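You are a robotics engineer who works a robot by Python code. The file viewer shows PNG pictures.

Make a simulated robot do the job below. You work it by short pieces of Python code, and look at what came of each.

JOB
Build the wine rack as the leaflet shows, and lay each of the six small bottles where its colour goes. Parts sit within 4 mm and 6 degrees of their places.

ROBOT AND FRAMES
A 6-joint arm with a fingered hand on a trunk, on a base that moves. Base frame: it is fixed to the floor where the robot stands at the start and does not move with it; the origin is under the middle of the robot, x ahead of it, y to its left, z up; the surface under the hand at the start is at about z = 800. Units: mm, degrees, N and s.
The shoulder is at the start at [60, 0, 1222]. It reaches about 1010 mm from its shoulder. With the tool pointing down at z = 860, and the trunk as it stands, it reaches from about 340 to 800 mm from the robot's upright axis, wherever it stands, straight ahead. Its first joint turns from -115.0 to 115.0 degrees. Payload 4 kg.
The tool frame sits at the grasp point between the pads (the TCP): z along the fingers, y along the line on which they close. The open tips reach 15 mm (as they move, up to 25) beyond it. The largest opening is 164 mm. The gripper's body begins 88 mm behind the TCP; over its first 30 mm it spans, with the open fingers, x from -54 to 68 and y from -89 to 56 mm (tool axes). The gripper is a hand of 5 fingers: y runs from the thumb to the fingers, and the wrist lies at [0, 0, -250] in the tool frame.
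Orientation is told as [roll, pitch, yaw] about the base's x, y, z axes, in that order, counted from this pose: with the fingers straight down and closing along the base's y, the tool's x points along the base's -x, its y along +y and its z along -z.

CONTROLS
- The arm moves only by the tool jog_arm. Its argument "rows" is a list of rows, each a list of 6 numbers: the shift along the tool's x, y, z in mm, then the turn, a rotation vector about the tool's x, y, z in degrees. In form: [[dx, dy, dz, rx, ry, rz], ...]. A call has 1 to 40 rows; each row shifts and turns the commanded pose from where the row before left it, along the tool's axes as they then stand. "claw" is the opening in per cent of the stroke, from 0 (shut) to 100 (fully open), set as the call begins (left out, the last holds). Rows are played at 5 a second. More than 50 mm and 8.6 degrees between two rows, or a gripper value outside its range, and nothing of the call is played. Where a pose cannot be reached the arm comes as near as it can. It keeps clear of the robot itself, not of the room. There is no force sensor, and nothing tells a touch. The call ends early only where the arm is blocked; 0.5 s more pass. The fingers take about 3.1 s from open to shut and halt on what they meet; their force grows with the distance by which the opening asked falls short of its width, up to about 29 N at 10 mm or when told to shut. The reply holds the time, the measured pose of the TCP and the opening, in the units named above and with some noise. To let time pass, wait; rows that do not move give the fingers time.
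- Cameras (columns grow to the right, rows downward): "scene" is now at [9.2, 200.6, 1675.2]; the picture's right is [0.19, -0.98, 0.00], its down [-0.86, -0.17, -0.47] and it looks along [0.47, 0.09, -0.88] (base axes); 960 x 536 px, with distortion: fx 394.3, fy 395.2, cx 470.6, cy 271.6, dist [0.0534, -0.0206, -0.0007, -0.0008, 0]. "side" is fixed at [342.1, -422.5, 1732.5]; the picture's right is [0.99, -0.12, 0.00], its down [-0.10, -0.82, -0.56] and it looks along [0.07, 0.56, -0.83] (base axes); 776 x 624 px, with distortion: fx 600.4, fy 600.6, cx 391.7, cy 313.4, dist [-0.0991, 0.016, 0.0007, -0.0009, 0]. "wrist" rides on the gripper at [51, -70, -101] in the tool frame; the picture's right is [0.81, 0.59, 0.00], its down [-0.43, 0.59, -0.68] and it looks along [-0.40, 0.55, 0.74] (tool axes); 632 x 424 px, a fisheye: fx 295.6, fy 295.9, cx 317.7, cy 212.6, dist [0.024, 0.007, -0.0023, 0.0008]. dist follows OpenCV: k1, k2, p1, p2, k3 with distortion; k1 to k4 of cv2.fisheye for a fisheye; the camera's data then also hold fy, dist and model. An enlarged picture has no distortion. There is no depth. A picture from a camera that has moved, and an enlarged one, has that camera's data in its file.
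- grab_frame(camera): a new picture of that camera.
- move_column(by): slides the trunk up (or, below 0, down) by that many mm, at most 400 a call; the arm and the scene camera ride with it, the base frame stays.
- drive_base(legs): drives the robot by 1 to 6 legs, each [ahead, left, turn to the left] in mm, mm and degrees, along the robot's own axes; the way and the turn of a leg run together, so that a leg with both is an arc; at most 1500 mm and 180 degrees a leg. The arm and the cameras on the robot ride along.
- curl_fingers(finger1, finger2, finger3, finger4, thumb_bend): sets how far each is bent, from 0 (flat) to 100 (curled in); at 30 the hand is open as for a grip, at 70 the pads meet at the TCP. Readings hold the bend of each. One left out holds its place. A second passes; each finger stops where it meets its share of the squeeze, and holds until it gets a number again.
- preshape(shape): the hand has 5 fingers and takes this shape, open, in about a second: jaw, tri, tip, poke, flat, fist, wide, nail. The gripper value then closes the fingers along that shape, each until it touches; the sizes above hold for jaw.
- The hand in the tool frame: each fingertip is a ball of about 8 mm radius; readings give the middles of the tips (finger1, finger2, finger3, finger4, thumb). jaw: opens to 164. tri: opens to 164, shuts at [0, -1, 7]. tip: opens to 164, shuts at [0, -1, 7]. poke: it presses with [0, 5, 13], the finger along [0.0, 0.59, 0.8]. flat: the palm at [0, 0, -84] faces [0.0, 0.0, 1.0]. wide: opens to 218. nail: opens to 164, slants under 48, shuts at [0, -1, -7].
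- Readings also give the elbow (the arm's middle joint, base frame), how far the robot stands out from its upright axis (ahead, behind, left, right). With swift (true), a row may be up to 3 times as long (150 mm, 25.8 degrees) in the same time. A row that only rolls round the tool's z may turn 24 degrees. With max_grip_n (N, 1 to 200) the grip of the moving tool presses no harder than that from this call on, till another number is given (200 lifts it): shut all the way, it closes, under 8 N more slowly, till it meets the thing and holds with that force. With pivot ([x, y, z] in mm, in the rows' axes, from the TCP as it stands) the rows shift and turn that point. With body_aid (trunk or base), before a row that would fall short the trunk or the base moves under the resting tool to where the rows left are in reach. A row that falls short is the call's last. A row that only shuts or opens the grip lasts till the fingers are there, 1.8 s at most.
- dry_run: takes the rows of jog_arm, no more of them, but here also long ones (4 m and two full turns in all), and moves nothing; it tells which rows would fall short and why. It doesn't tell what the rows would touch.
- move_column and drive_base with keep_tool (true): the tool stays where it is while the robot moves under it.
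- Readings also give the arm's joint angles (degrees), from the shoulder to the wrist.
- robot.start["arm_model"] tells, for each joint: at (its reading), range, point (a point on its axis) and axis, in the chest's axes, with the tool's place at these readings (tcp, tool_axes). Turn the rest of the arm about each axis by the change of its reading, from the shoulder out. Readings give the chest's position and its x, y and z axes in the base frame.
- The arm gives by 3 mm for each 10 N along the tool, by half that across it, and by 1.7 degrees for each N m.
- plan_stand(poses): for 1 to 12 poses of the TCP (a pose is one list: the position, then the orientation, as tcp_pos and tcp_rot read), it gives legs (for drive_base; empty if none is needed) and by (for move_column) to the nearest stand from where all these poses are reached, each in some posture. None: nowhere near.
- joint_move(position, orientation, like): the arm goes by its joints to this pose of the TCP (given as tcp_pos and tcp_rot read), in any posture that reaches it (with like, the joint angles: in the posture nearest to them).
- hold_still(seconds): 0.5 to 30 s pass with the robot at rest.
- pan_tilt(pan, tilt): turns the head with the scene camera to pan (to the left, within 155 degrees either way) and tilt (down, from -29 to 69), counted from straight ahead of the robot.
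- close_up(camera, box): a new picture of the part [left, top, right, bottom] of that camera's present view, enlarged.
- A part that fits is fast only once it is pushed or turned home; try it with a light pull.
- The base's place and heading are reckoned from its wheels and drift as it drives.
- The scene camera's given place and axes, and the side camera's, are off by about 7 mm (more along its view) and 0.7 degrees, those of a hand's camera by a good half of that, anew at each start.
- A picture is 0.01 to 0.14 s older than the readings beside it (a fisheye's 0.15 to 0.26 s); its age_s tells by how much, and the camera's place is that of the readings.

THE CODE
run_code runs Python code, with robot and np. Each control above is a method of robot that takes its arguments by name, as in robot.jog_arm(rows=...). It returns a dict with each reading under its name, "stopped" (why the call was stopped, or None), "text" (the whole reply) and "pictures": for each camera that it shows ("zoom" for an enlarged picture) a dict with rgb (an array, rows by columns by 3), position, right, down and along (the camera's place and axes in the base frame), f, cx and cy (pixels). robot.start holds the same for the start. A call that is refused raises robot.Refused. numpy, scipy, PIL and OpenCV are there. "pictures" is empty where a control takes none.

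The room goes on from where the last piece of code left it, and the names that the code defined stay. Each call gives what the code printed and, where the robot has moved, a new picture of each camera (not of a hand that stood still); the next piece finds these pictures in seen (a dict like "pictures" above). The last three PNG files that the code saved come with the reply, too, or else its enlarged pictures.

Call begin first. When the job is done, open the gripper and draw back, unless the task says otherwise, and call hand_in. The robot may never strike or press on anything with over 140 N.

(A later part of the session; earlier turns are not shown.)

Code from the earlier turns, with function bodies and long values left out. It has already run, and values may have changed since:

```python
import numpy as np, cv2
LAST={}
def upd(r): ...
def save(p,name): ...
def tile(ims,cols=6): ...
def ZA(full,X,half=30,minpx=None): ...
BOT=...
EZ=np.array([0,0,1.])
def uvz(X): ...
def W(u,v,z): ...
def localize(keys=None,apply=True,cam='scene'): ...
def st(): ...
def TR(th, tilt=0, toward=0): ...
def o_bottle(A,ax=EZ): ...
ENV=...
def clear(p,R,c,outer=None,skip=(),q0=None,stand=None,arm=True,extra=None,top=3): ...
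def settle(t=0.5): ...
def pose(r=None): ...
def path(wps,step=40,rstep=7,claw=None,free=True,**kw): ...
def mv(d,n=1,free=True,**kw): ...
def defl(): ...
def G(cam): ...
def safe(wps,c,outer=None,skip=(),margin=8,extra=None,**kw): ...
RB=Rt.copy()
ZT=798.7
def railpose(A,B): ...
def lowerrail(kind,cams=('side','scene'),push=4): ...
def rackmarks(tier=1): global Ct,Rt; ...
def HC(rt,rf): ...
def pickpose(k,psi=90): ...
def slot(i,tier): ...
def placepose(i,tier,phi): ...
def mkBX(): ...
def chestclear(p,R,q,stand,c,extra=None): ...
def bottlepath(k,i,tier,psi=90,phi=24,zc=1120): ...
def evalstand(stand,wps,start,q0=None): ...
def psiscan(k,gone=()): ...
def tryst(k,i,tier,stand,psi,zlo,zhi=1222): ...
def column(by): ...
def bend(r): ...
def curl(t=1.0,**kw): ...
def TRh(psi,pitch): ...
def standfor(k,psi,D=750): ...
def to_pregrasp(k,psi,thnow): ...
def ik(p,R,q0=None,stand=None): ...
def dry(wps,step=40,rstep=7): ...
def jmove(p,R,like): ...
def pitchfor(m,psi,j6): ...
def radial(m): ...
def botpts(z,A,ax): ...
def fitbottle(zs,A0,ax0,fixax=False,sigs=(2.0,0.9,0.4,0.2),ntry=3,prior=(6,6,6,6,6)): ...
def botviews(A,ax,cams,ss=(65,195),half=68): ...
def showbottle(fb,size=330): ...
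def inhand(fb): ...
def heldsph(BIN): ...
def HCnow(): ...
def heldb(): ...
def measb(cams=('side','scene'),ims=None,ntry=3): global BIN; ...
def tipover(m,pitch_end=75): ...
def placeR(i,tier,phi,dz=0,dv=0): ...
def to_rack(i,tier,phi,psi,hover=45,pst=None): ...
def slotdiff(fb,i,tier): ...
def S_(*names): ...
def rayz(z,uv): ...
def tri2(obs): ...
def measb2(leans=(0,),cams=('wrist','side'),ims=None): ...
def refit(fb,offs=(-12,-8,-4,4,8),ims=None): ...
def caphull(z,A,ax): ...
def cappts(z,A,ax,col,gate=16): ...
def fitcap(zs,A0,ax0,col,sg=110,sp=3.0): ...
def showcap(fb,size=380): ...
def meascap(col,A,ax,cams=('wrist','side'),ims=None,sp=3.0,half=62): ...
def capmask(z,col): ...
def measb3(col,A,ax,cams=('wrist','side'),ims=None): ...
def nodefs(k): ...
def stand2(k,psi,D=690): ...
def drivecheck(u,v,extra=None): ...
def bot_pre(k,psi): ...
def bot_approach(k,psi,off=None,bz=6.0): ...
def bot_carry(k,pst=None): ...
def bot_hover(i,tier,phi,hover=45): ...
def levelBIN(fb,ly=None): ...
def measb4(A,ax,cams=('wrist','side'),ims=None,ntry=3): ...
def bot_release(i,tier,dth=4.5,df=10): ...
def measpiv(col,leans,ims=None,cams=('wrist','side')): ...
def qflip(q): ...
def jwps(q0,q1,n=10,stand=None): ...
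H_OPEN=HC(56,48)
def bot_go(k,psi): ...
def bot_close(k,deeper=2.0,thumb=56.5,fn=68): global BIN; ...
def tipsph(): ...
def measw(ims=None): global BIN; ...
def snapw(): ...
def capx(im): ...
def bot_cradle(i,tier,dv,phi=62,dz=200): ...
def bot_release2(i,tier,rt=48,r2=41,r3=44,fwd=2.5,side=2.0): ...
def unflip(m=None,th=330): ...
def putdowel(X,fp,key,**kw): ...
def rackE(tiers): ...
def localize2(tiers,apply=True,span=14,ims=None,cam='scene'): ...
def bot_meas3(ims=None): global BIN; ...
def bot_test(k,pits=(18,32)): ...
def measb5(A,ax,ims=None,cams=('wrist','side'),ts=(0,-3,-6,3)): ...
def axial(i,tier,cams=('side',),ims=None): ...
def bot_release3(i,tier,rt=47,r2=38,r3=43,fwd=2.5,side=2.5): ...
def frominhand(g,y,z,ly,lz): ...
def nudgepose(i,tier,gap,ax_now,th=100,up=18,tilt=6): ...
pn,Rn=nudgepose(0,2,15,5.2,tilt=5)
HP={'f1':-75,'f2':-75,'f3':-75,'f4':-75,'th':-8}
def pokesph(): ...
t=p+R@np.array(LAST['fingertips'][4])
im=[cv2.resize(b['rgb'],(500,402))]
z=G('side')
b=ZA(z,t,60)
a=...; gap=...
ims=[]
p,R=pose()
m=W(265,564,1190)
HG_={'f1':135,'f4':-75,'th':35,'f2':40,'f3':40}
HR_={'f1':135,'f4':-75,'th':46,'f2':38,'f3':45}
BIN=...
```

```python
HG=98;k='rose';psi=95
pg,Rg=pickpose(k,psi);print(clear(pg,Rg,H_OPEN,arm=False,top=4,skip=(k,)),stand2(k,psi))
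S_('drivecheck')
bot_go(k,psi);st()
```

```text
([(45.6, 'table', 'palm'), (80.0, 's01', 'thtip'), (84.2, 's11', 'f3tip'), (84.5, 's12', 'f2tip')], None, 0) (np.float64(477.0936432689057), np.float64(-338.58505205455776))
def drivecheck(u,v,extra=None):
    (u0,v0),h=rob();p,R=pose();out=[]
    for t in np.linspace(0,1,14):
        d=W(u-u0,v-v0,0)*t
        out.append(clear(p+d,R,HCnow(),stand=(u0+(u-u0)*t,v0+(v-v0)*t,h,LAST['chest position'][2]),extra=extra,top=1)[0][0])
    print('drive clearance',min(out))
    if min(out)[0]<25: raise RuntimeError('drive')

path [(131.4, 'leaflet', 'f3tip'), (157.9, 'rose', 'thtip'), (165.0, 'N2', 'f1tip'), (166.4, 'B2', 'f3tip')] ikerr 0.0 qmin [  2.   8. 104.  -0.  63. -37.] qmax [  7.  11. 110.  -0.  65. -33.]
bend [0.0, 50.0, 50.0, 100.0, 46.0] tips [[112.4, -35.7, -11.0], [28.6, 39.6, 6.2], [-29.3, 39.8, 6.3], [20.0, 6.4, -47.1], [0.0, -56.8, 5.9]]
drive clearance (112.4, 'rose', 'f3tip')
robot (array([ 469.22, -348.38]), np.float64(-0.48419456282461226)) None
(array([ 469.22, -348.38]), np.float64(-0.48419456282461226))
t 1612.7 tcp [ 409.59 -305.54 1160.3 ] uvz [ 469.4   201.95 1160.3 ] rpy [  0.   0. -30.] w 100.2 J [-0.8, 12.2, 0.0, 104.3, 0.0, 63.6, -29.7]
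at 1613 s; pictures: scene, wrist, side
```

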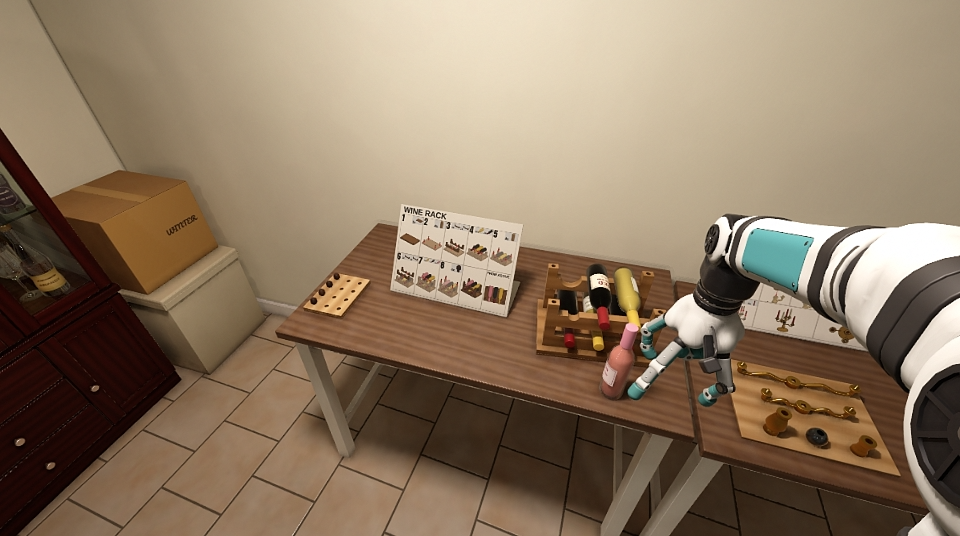

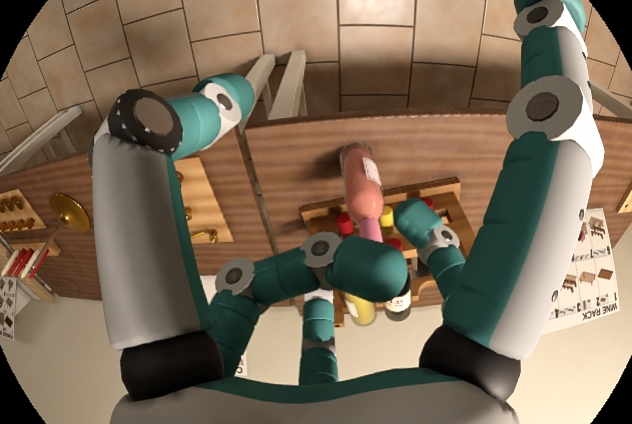

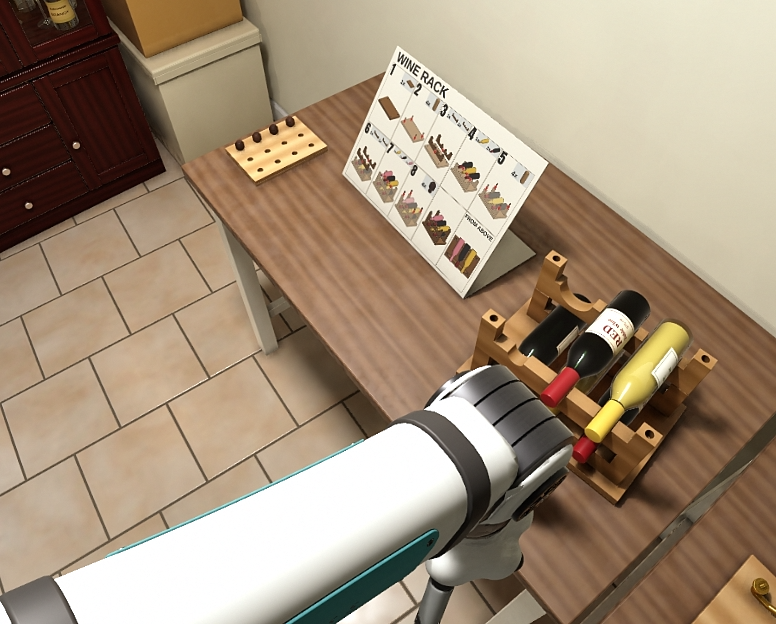

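```python
try: localize()
except Exception as e: print('loc',e)
bot_pre(k,psi);settle()
pg,Rg=pickpose(k,psi);A0=np.r_[BOT[k],ZT]
fb=fitbottle(botviews(A0,EZ,('wrist',)),A0,EZ,fixax=True);off=Rg.T@(fb['A']-A0);print(off,fb['score'],fb['alt']);save(showbottle(fb,400),'a.png')
```

```text
localize ['FL', 'FR', 'BL', 'BR'] shift [-0.4   5.37] rot 0.393 res [0.24 0.06 0.07 0.25]
path [(104.6, 'rose', 'f1tip'), (217.2, 's02', 'f1tip'), (227.7, 's12', 'f1tip'), (234.1, 'other', 'f3')] ikerr 0.0 qmin [ -4.  14.  93.  -0.  64. -20.] qmax [ -2.  23. 102.  -0.  64.  88.]
93.39145399722784 54.0 [ -3.61   4.54   0.   124.72  -0.07  14.71  90.08] 36.0 [ -3.61   3.03   0.   136.59   0.08 -13.64  89.93]
path [(121.9, 'rose', 'f1tip'), (233.1, 's02', 'f1tip'), (239.5, 'other', 'f2'), (242.8, 's12', 'f1tip')] ikerr 0.0 qmin [ -4.   5. 102.  -0.  15.  89.] qmax [ -4.  17. 125.   0.  52.  90.]
path [(154.5, 'rose', 'thtip'), (248.1, 'other', 'f2'), (278.1, 's02', 'thtip'), (282.1, 's12', 'f2tip')] ikerr 0.0 qmin [ -4.   3. 131.  -0. -14.  90.] qmax [ -4.   3. 137.   0.   1.  90.]
joint_move took 1.5 [-3.5, 2.9, 0.0, 136.7, -0.1, -13.6, 90.1]
path [(126.7, 'rose', 'f3tip'), (240.4, 'other', 'f3'), (251.3, 's12', 'f3tip'), (261.0, 's02', 'f3tip')] ikerr 0.0 qmin [ -3.   6. 140.  -3. -76.  91.] qmax [ -2.  26. 142.  -1. -29.  91.]
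column (72.9, 'table', 'f3')
t 1625.0 tcp [ 465.81 -240.12  905.8 ] uvz [440.86 283.35 905.8 ] rpy [  26.5    89.8  -117.99] w 100.2 J [-1.8, 25.7, 0.0, 140.7, -3.8, -76.4, 90.9]
[ 0.67 -0.09 -0.1 ] [('wrist', 67), ('wrist', 88)] [156, 142, 141]
at 1626 s; pictures: scene, wrist, side, a.png
```

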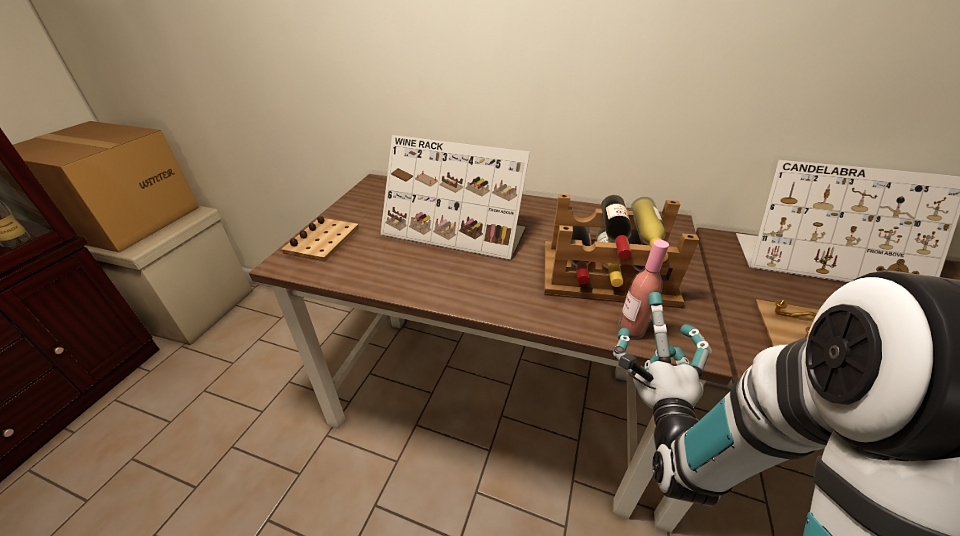

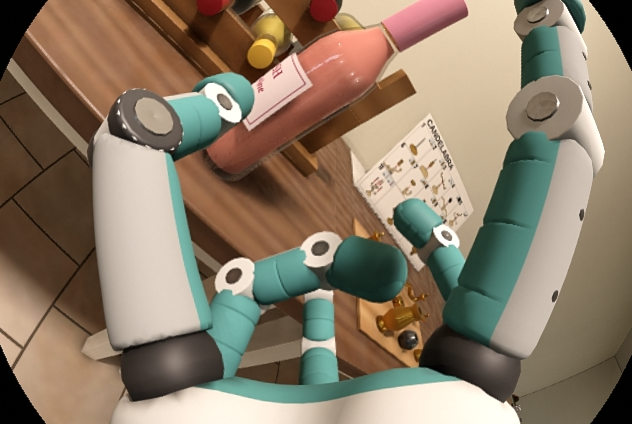

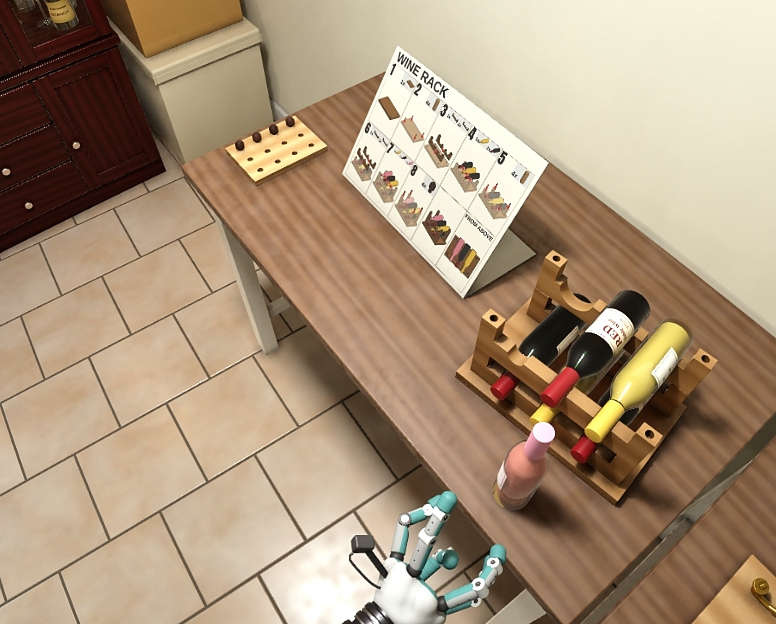

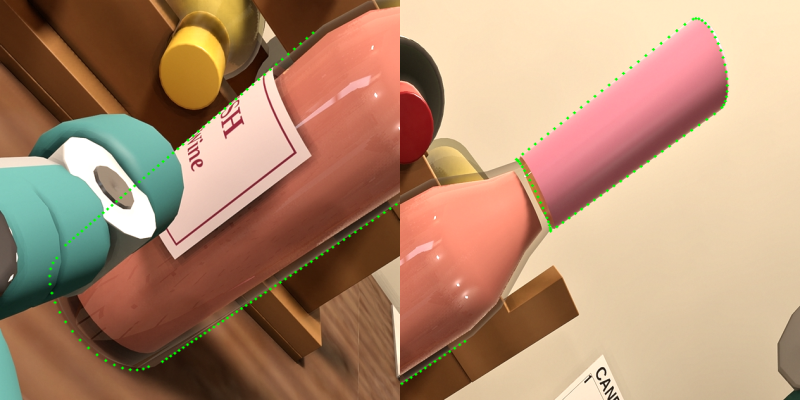

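```python
fb=bot_approach(k,psi,Rg@off,bz=3.5);print(LAST['fingertips'],defl())
```

```text
path [(35.5, 'rose', 'thtip'), (48.1, 'table', 'f3'), (139.4, 's01', 'thtip'), (142.3, 's02', 'thtip')] ikerr 0.0 qmin [ -3.  28. 130.  -3. -76.  91.] qmax [ -2.  32. 138.  -3. -72.  91.]
wrist [1.61 0.72 0.04] [('wrist', 62), ('wrist', 70)] [133, 131, 132]
wrist [2.49 0.56 0.22] [('wrist', 77), ('wrist', 58)] [136, 136, 121]
bottle in tool [ -0.12 -10.2    5.3 ] [('wrist', 43), ('wrist', 53)] [95, 95, 95]
[[112.4, -35.7, -11.0], [28.6, 39.6, 6.2], [-29.3, 39.8, 6.3], [20.0, 6.4, -47.1], [0.0, -56.8, 5.9]] [-1.14  0.1   0.43]
at 1632 s; pictures: scene, wrist, side, z1.png
```

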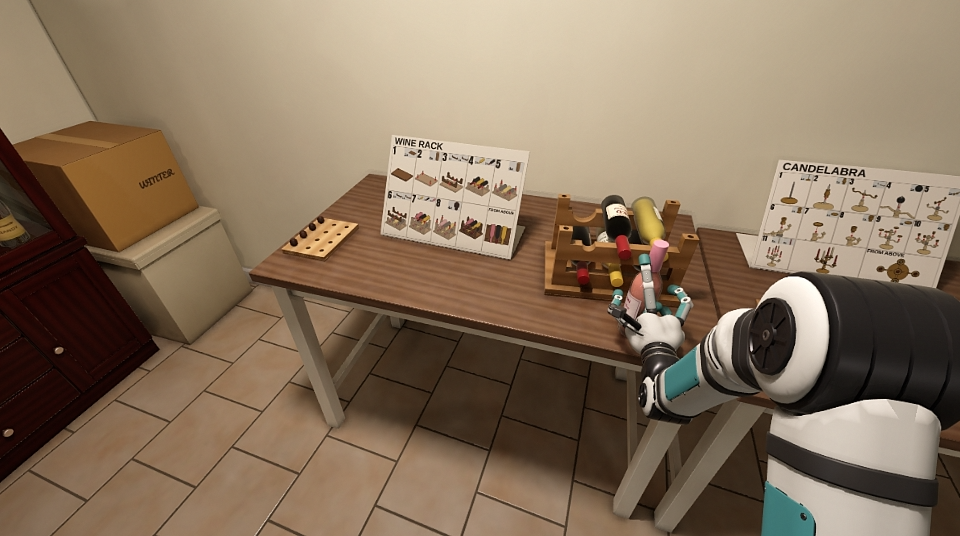

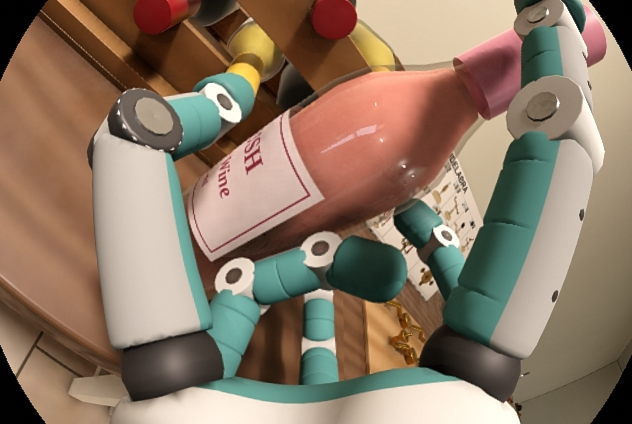

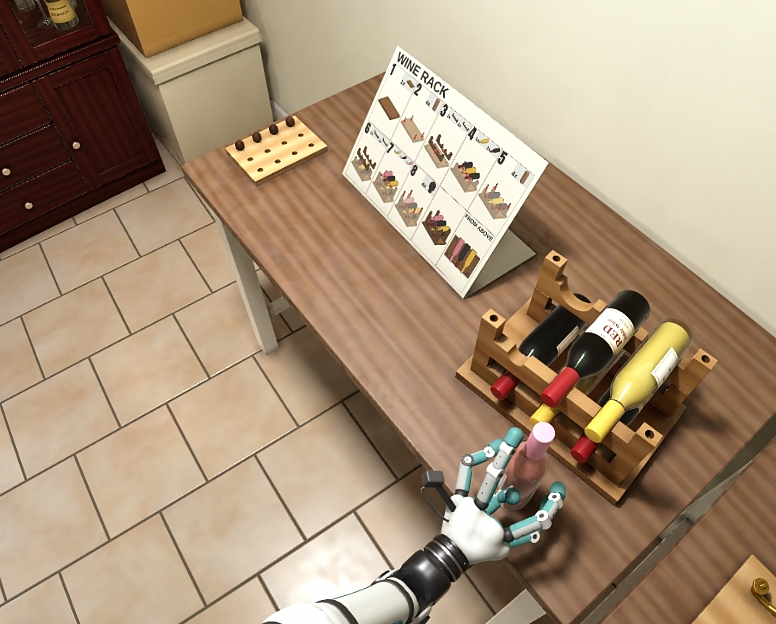

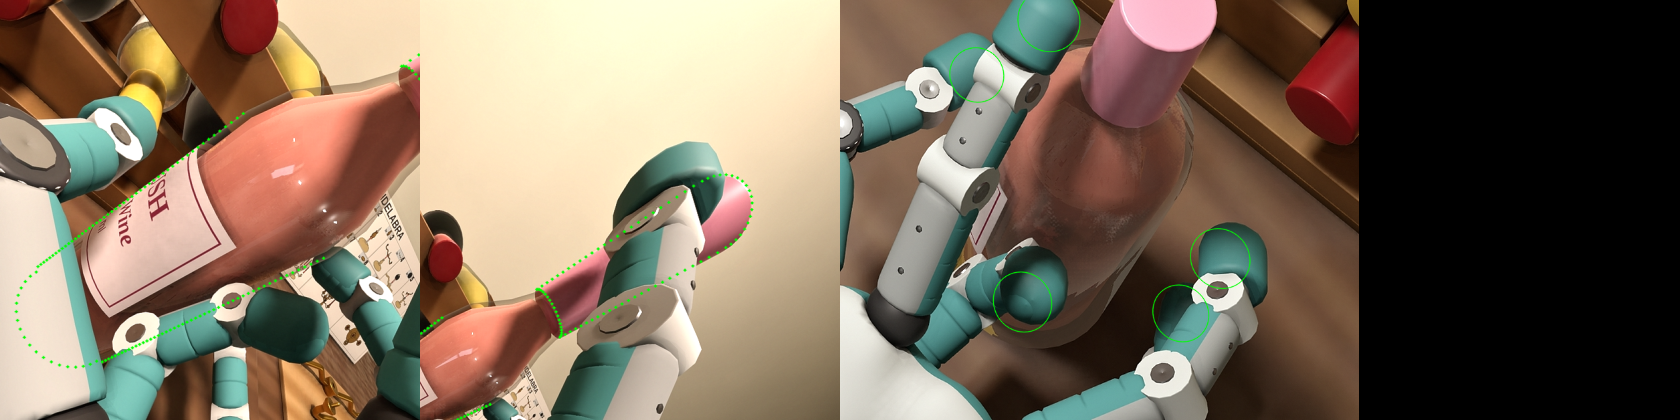

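```python
p,R=pose();mv(R[:,1]*2.0+R[:,2]*0.8,2,max_grip_n=200);settle()
fb=fitbottle(botviews(fb['A'],EZ,('wrist',),ss=(100,195)),fb['A'],EZ,fixax=True,prior=(1.5,1.5,1.5,6,6));p,R=pose();print('bottle in tool',R.T@(fb['A']+HG*EZ-p),fb['score'])
bot_close(k,deeper=0)
```

```text
bottle in tool [  0.29 -12.54   4.69] [('wrist', 41), ('wrist', 48)]
bend [0.0, 50.0, 52.0, 99.0, 57.0] tips [[112.4, -35.7, -11.0], [25.1, 36.7, 13.9], [-22.5, 36.1, 13.9], [18.9, 5.9, -45.6], [-0.4, -33.2, 4.7]]
98.2 [-2.24 -0.53 -0.3 ]
[ 0.53  0.12 -2.2 ] [0.0, 55.0, 54.0, 100.0, 55.0] [[112.4, -35.7, -11.0], [20.8, 26.4, 14.3], [-23.1, 28.3, 14.4], [18.9, 7.1, -48.6], [0.1, -39.3, 6.6]]
in hand: grip at 105.9 axis y,z [-0.55  7.19] lean y,z [-0.76  0.44] [('wrist', 32), ('wrist', 55)] [81, 81, 83]
in hand: grip at 94.9 axis y,z [-8.29 -1.97] lean y,z [ 0.2  -2.35] [('side', 84), ('side', 118), ('scene', 26), ('scene', 25)] [117, 244, 116]
lifted [ 5.55  0.27 17.95]
at 1638 s; pictures: scene, wrist, side, z1.png
```

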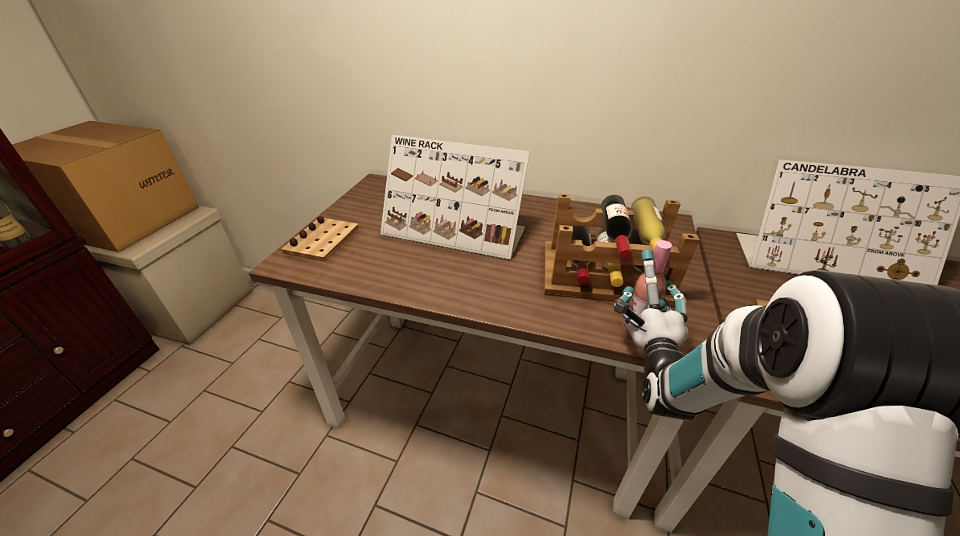

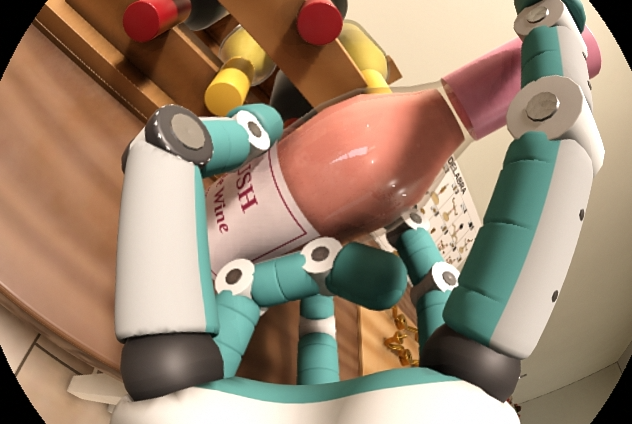

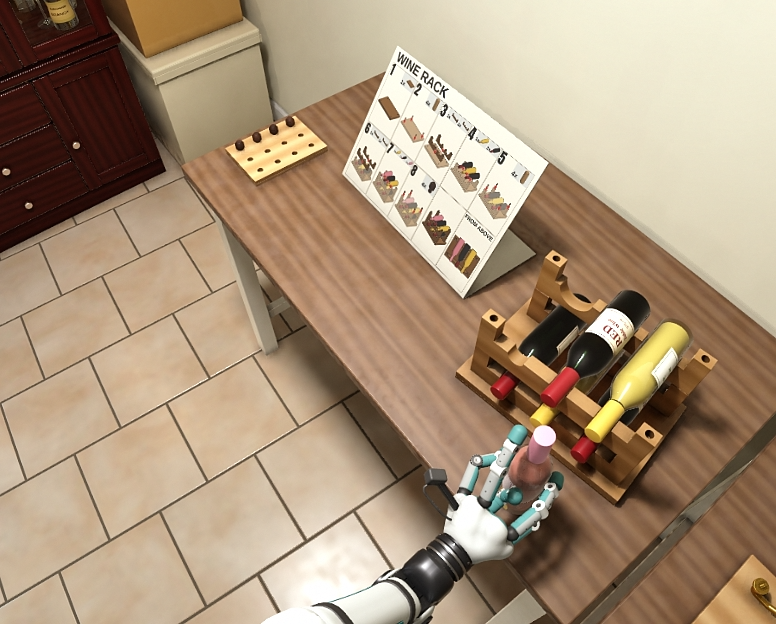

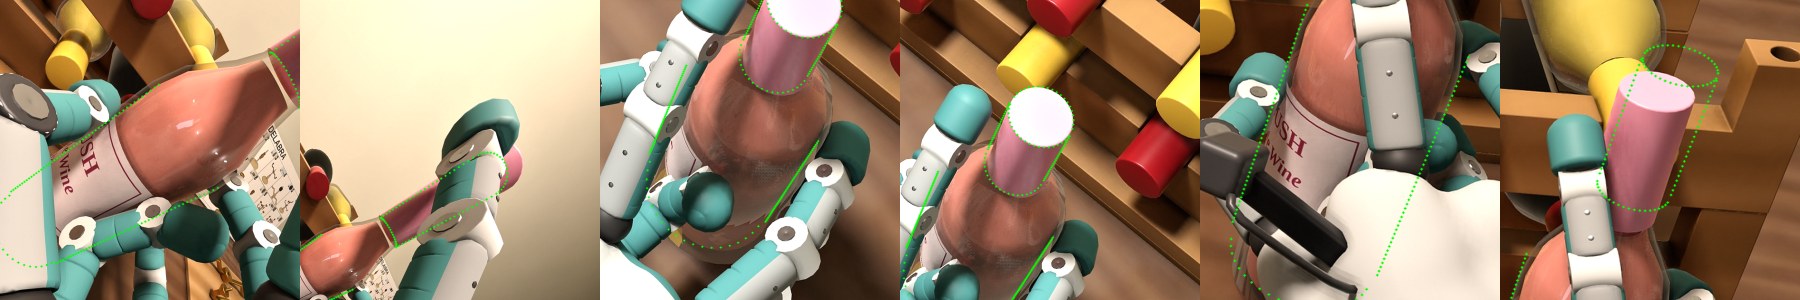

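```python
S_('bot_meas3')
BIN=(np.array([-99.,-4,5]),np.array([1.,0,0]))
bot_test(k)
```

```text
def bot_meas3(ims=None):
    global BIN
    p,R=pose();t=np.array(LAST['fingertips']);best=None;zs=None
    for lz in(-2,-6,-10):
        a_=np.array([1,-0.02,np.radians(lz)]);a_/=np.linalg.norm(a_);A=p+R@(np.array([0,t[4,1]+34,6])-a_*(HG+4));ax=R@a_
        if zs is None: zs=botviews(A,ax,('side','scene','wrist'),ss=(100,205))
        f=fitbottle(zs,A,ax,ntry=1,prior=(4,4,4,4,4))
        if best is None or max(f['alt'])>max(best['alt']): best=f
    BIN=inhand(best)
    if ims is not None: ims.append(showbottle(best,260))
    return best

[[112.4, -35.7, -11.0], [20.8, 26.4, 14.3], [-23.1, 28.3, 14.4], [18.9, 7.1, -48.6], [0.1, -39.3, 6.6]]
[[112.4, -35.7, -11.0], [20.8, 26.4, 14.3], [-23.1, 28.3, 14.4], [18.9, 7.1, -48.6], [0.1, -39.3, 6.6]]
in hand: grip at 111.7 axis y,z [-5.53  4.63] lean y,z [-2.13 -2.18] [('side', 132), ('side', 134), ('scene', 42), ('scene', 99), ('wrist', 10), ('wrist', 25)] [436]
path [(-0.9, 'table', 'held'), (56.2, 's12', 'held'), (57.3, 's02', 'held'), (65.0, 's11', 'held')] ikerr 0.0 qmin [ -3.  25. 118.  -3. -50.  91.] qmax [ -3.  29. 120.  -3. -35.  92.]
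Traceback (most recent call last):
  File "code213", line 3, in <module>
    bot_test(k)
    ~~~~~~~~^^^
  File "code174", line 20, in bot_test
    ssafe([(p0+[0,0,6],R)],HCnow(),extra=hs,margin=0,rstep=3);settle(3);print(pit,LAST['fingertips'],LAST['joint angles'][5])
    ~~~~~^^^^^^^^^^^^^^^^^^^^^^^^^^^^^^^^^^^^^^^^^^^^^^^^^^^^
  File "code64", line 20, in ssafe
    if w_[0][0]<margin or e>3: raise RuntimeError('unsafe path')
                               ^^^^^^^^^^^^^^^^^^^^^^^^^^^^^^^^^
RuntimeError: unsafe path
at 1646 s; pictures: scene, wrist, side, 3350_zoom.png, 3352_zoom.png, 3353_zoom.png
```

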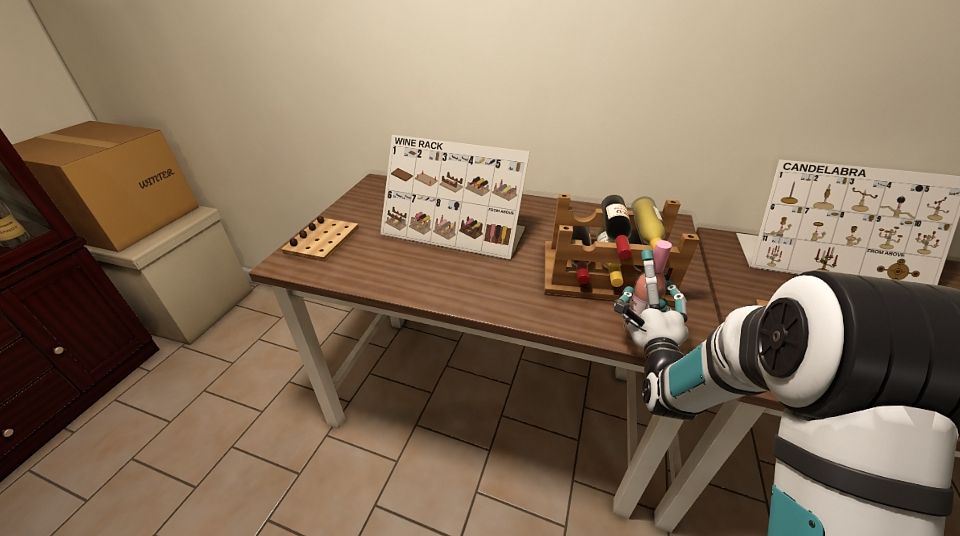

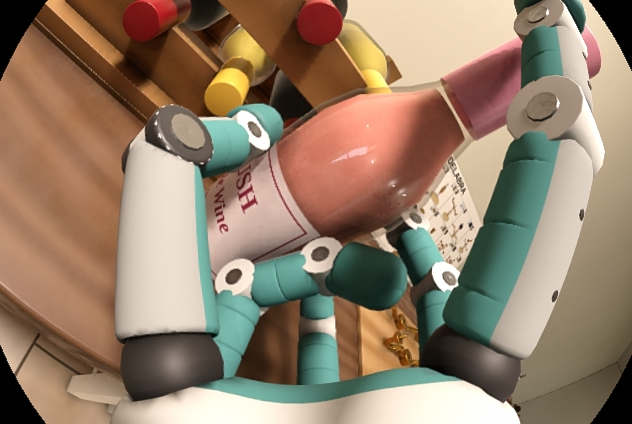

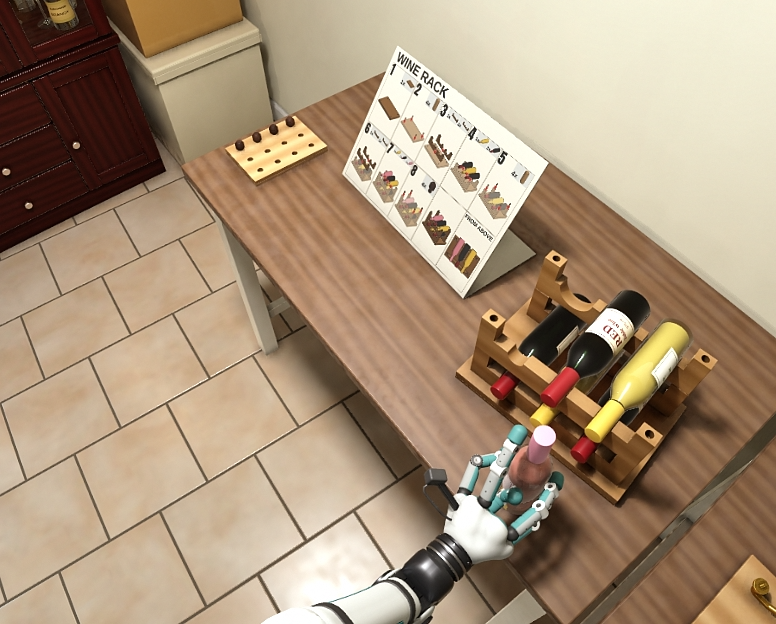

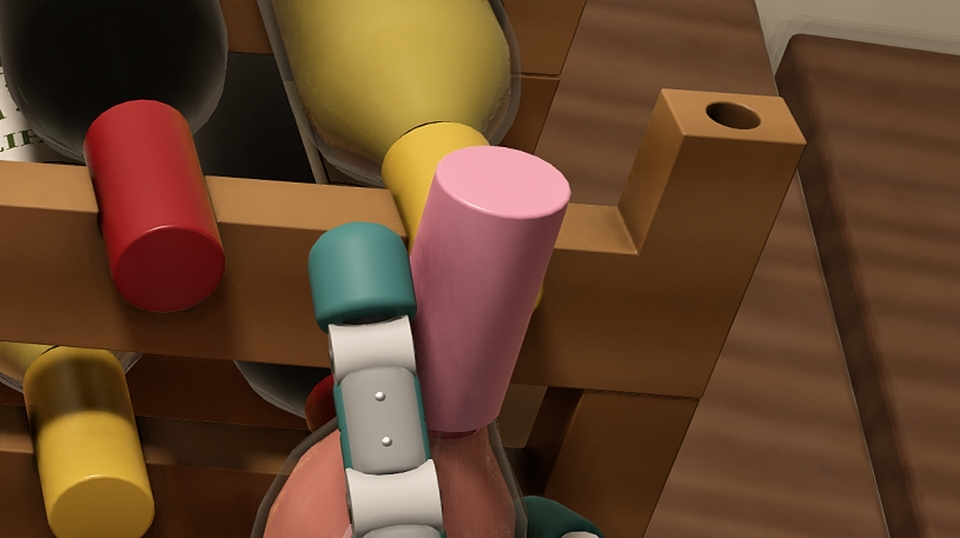

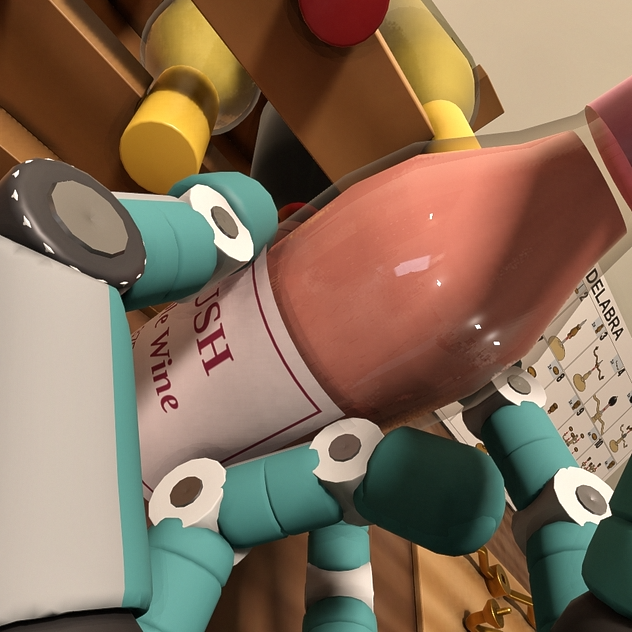

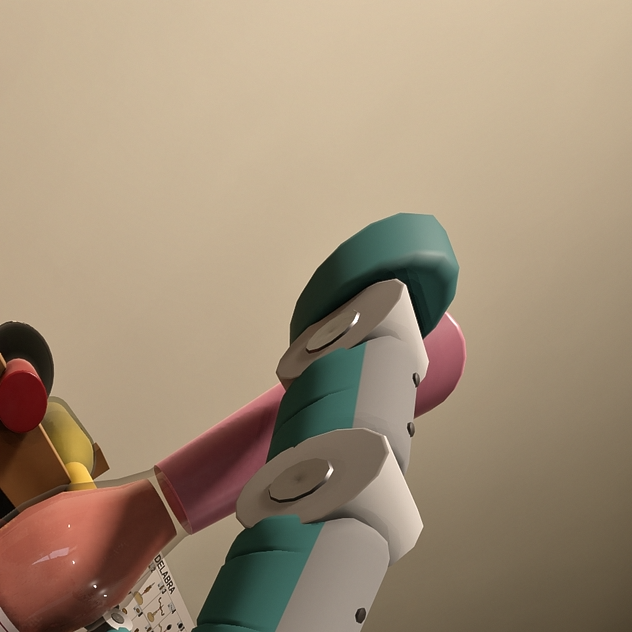

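```python
p,R=pose();print(uvz(p),LAST['tcp_pos'],defl());ims=[]
for g in(99,105,111):
    A=p+R@[-g,-4,5]
    f=measb4(A,EZ,ntry=2);inhand(f);print('  bottom',uvz(f['A']))
    ims.append(showbottle(f,300))
save(tile(ims,1),'a.png')
```

```text
[431.24 407.72 911.5 ] [555.1, -219.8, 909.4] [ 0.53  0.12 -2.1 ]
in hand: grip at 101.0 axis y,z [-2.51  6.99] lean y,z [-0.17 -0.03] [('wrist', 15), ('wrist', 42), ('side', 28), ('side', 31)] [116, 92]
  bottom [428.45 414.73 810.48]
in hand: grip at 108.5 axis y,z [-6.21  2.71] lean y,z [-1.42 -1.93] [('wrist', 10), ('wrist', 37), ('side', 117), ('side', 129)] [124, 289]
  bottom [427.21 413.96 803.12]
in hand: grip at 111.4 axis y,z [-5.07  3.48] lean y,z [-2.28 -1.67] [('wrist', 17), ('wrist', 28), ('side', 104), ('side', 131)] [277, 226]
  bottom [430.05 414.56 800.22]
at 1646 s; pictures: a.png
```

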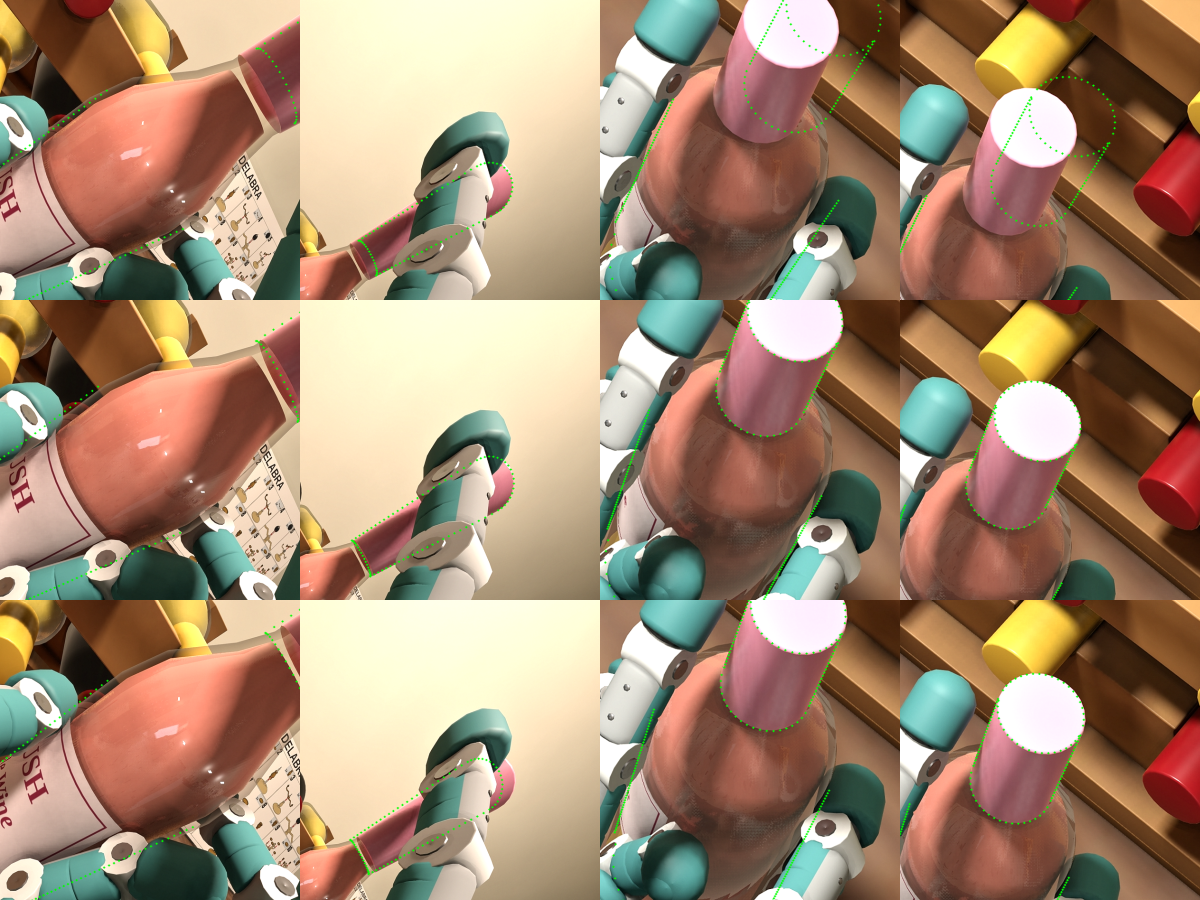

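```python
import linecache,re
names=sorted([n for n in linecache.cache if re.match(r'code\d+$',n)],key=lambda n:int(n[4:]))
print(len(names),names[0],names[-1])
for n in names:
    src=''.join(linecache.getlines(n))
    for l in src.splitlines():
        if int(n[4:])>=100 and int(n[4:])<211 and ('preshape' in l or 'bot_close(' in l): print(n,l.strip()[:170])
```

```text
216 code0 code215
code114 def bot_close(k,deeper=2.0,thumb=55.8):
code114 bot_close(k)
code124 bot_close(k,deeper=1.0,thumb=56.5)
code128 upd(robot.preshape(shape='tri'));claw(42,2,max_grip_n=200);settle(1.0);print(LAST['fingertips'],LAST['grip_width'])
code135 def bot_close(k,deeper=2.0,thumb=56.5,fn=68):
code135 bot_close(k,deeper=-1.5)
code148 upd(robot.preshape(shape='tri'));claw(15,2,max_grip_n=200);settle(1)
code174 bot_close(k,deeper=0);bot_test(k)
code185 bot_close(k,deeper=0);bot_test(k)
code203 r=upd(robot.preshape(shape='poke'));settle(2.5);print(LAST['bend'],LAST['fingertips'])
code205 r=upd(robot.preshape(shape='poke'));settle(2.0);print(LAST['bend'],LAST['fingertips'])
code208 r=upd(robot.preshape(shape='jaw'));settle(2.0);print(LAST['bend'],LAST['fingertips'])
at 1646 s; pictures: none, as the robot has not moved
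```

```python
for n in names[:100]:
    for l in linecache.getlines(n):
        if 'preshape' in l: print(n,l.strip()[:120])
p,R=pose()
for d in(2.5,5):
    path([(p-[0,0,d],R)],step=2,free=False);settle();print(defl(),LAST['fingertips'])
    if defl()[2]>-0.3: break
curl(1.5,finger2=bend(48),finger3=bend(48),thumb_bend=bend(56))
p,R=pose();A=np.r_[(p+R@[0,-4,5])[:2],ZT]
fb=fitbottle(botviews(A,EZ,('wrist',),ss=(100,195)),A,EZ,fixax=True,prior=(3,3,3,6,6));print('bottle in tool',R.T@(fb['A']-p),fb['score'],uvz(fb['A']));save(showbottle(fb,400),'a.png')
```

```text
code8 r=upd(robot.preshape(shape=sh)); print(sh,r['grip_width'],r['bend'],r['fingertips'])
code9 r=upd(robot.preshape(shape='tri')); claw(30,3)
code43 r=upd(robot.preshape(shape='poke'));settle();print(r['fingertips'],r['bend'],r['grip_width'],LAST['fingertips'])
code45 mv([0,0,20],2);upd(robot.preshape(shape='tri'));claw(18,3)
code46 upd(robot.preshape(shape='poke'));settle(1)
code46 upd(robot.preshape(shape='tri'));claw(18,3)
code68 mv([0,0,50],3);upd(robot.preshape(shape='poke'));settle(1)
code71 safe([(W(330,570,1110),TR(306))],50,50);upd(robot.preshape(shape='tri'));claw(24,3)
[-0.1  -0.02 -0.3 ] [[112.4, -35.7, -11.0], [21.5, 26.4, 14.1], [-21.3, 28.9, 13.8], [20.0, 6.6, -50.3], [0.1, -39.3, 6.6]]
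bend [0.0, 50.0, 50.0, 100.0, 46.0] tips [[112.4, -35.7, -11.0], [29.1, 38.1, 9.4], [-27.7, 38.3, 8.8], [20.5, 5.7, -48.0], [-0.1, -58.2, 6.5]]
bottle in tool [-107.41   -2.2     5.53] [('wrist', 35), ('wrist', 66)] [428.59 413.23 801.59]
at 1650 s; pictures: scene, wrist, side, a.png
```

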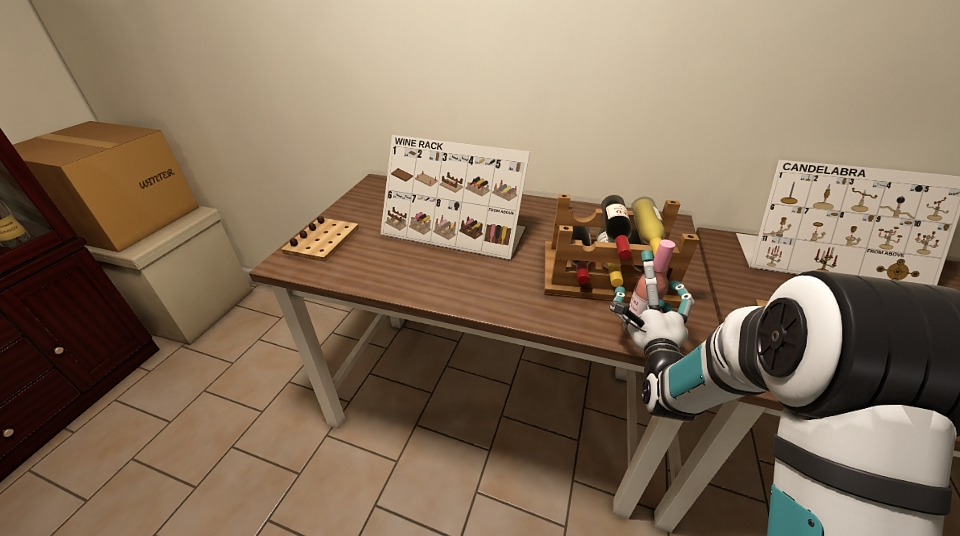

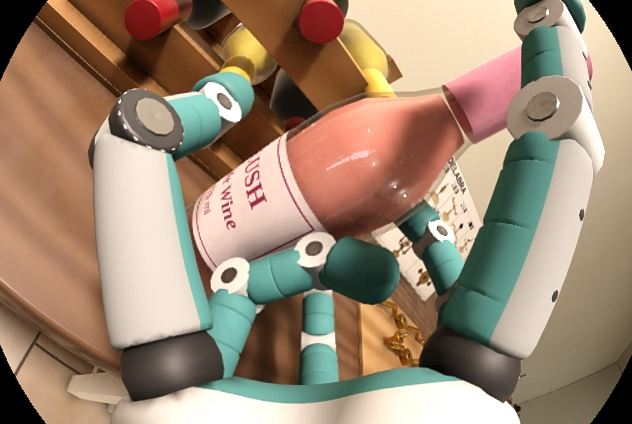

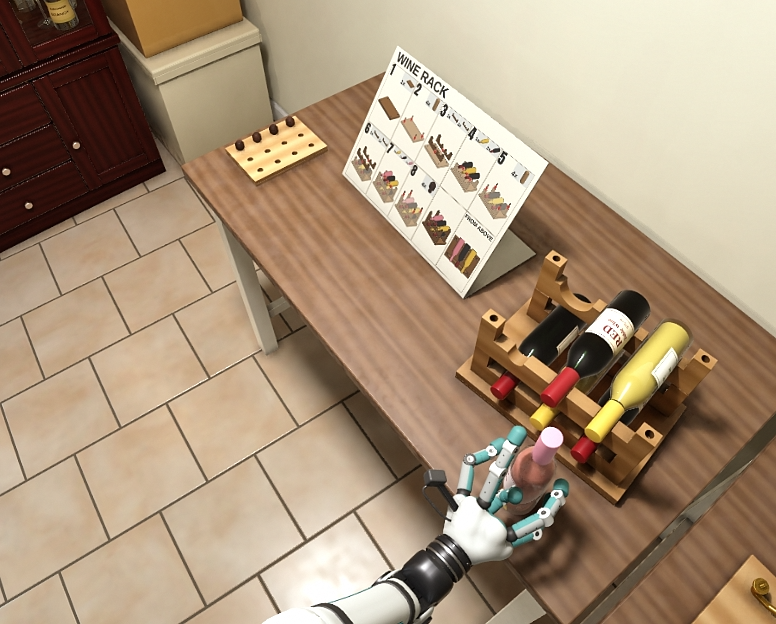

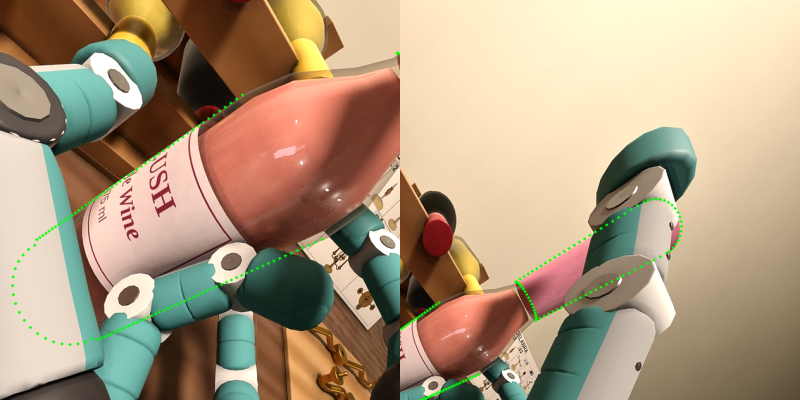

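```python
p,R=pose()
path([(p+R[:,1]*7,R)],step=3,free=False);settle();print(LAST['fingertips'])
p1=p+R[:,1]*7
path([(p1-R[:,2]*30,R)],step=5,free=False);path([(p1-R[:,2]*130+[0,0,40],R)],step=15);settle();st()
A=np.r_[fb['A'][:2],ZT]
fb=fitbottle(botviews(A,EZ,('wrist',)),A,EZ,fixax=True,prior=(3,3,3,6,6));print(uvz(fb['A']),fb['score'],fb['alt'])
fs=fitbottle(botviews(A,EZ,('side','scene')),A,EZ,fixax=True,prior=(3,3,3,6,6));print(uvz(fs['A']),fs['score'],fs['alt'])
BOT[k]=fb['A'][:2].copy();ENV[k]=o_bottle(np.r_[BOT[k],ZT],EZ)
p,R=pose();print(clear(p,R,{'f1':135,'f4':135,'th':100,'f2':100,'f3':100},arm=False,top=3))
save(np.hstack([showbottle(fb,300),showbottle(fs,300)]),'a.png')
```

```text
[[112.4, -35.7, -11.0], [28.5, 38.9, 6.9], [-29.8, 40.0, 6.9], [19.4, 6.7, -47.0], [-0.1, -58.2, 6.5]]
t 1656.1 tcp [ 466.54 -249.8   948.54] uvz [449.6  279.13 948.54] rpy [150.55  89.94   5.47] w 100.4 J [-0.7, 16.9, 0.0, 142.9, -4.7, -69.7, 91.5]
[430.64 417.14 800.56] [('wrist', 47), ('wrist', 97)] [142, 142, 142]
[428.19 412.96 797.59] [('side', 147), ('side', 183), ('scene', 61), ('scene', 126)] [520, 520, 520]
([(56.7, 'table', 'f4tip'), (112.9, 'rose', 'f4tip'), (202.8, 's02', 'thtip')], None, 0)
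at 1656 s; pictures: scene, wrist, side, a.png
```

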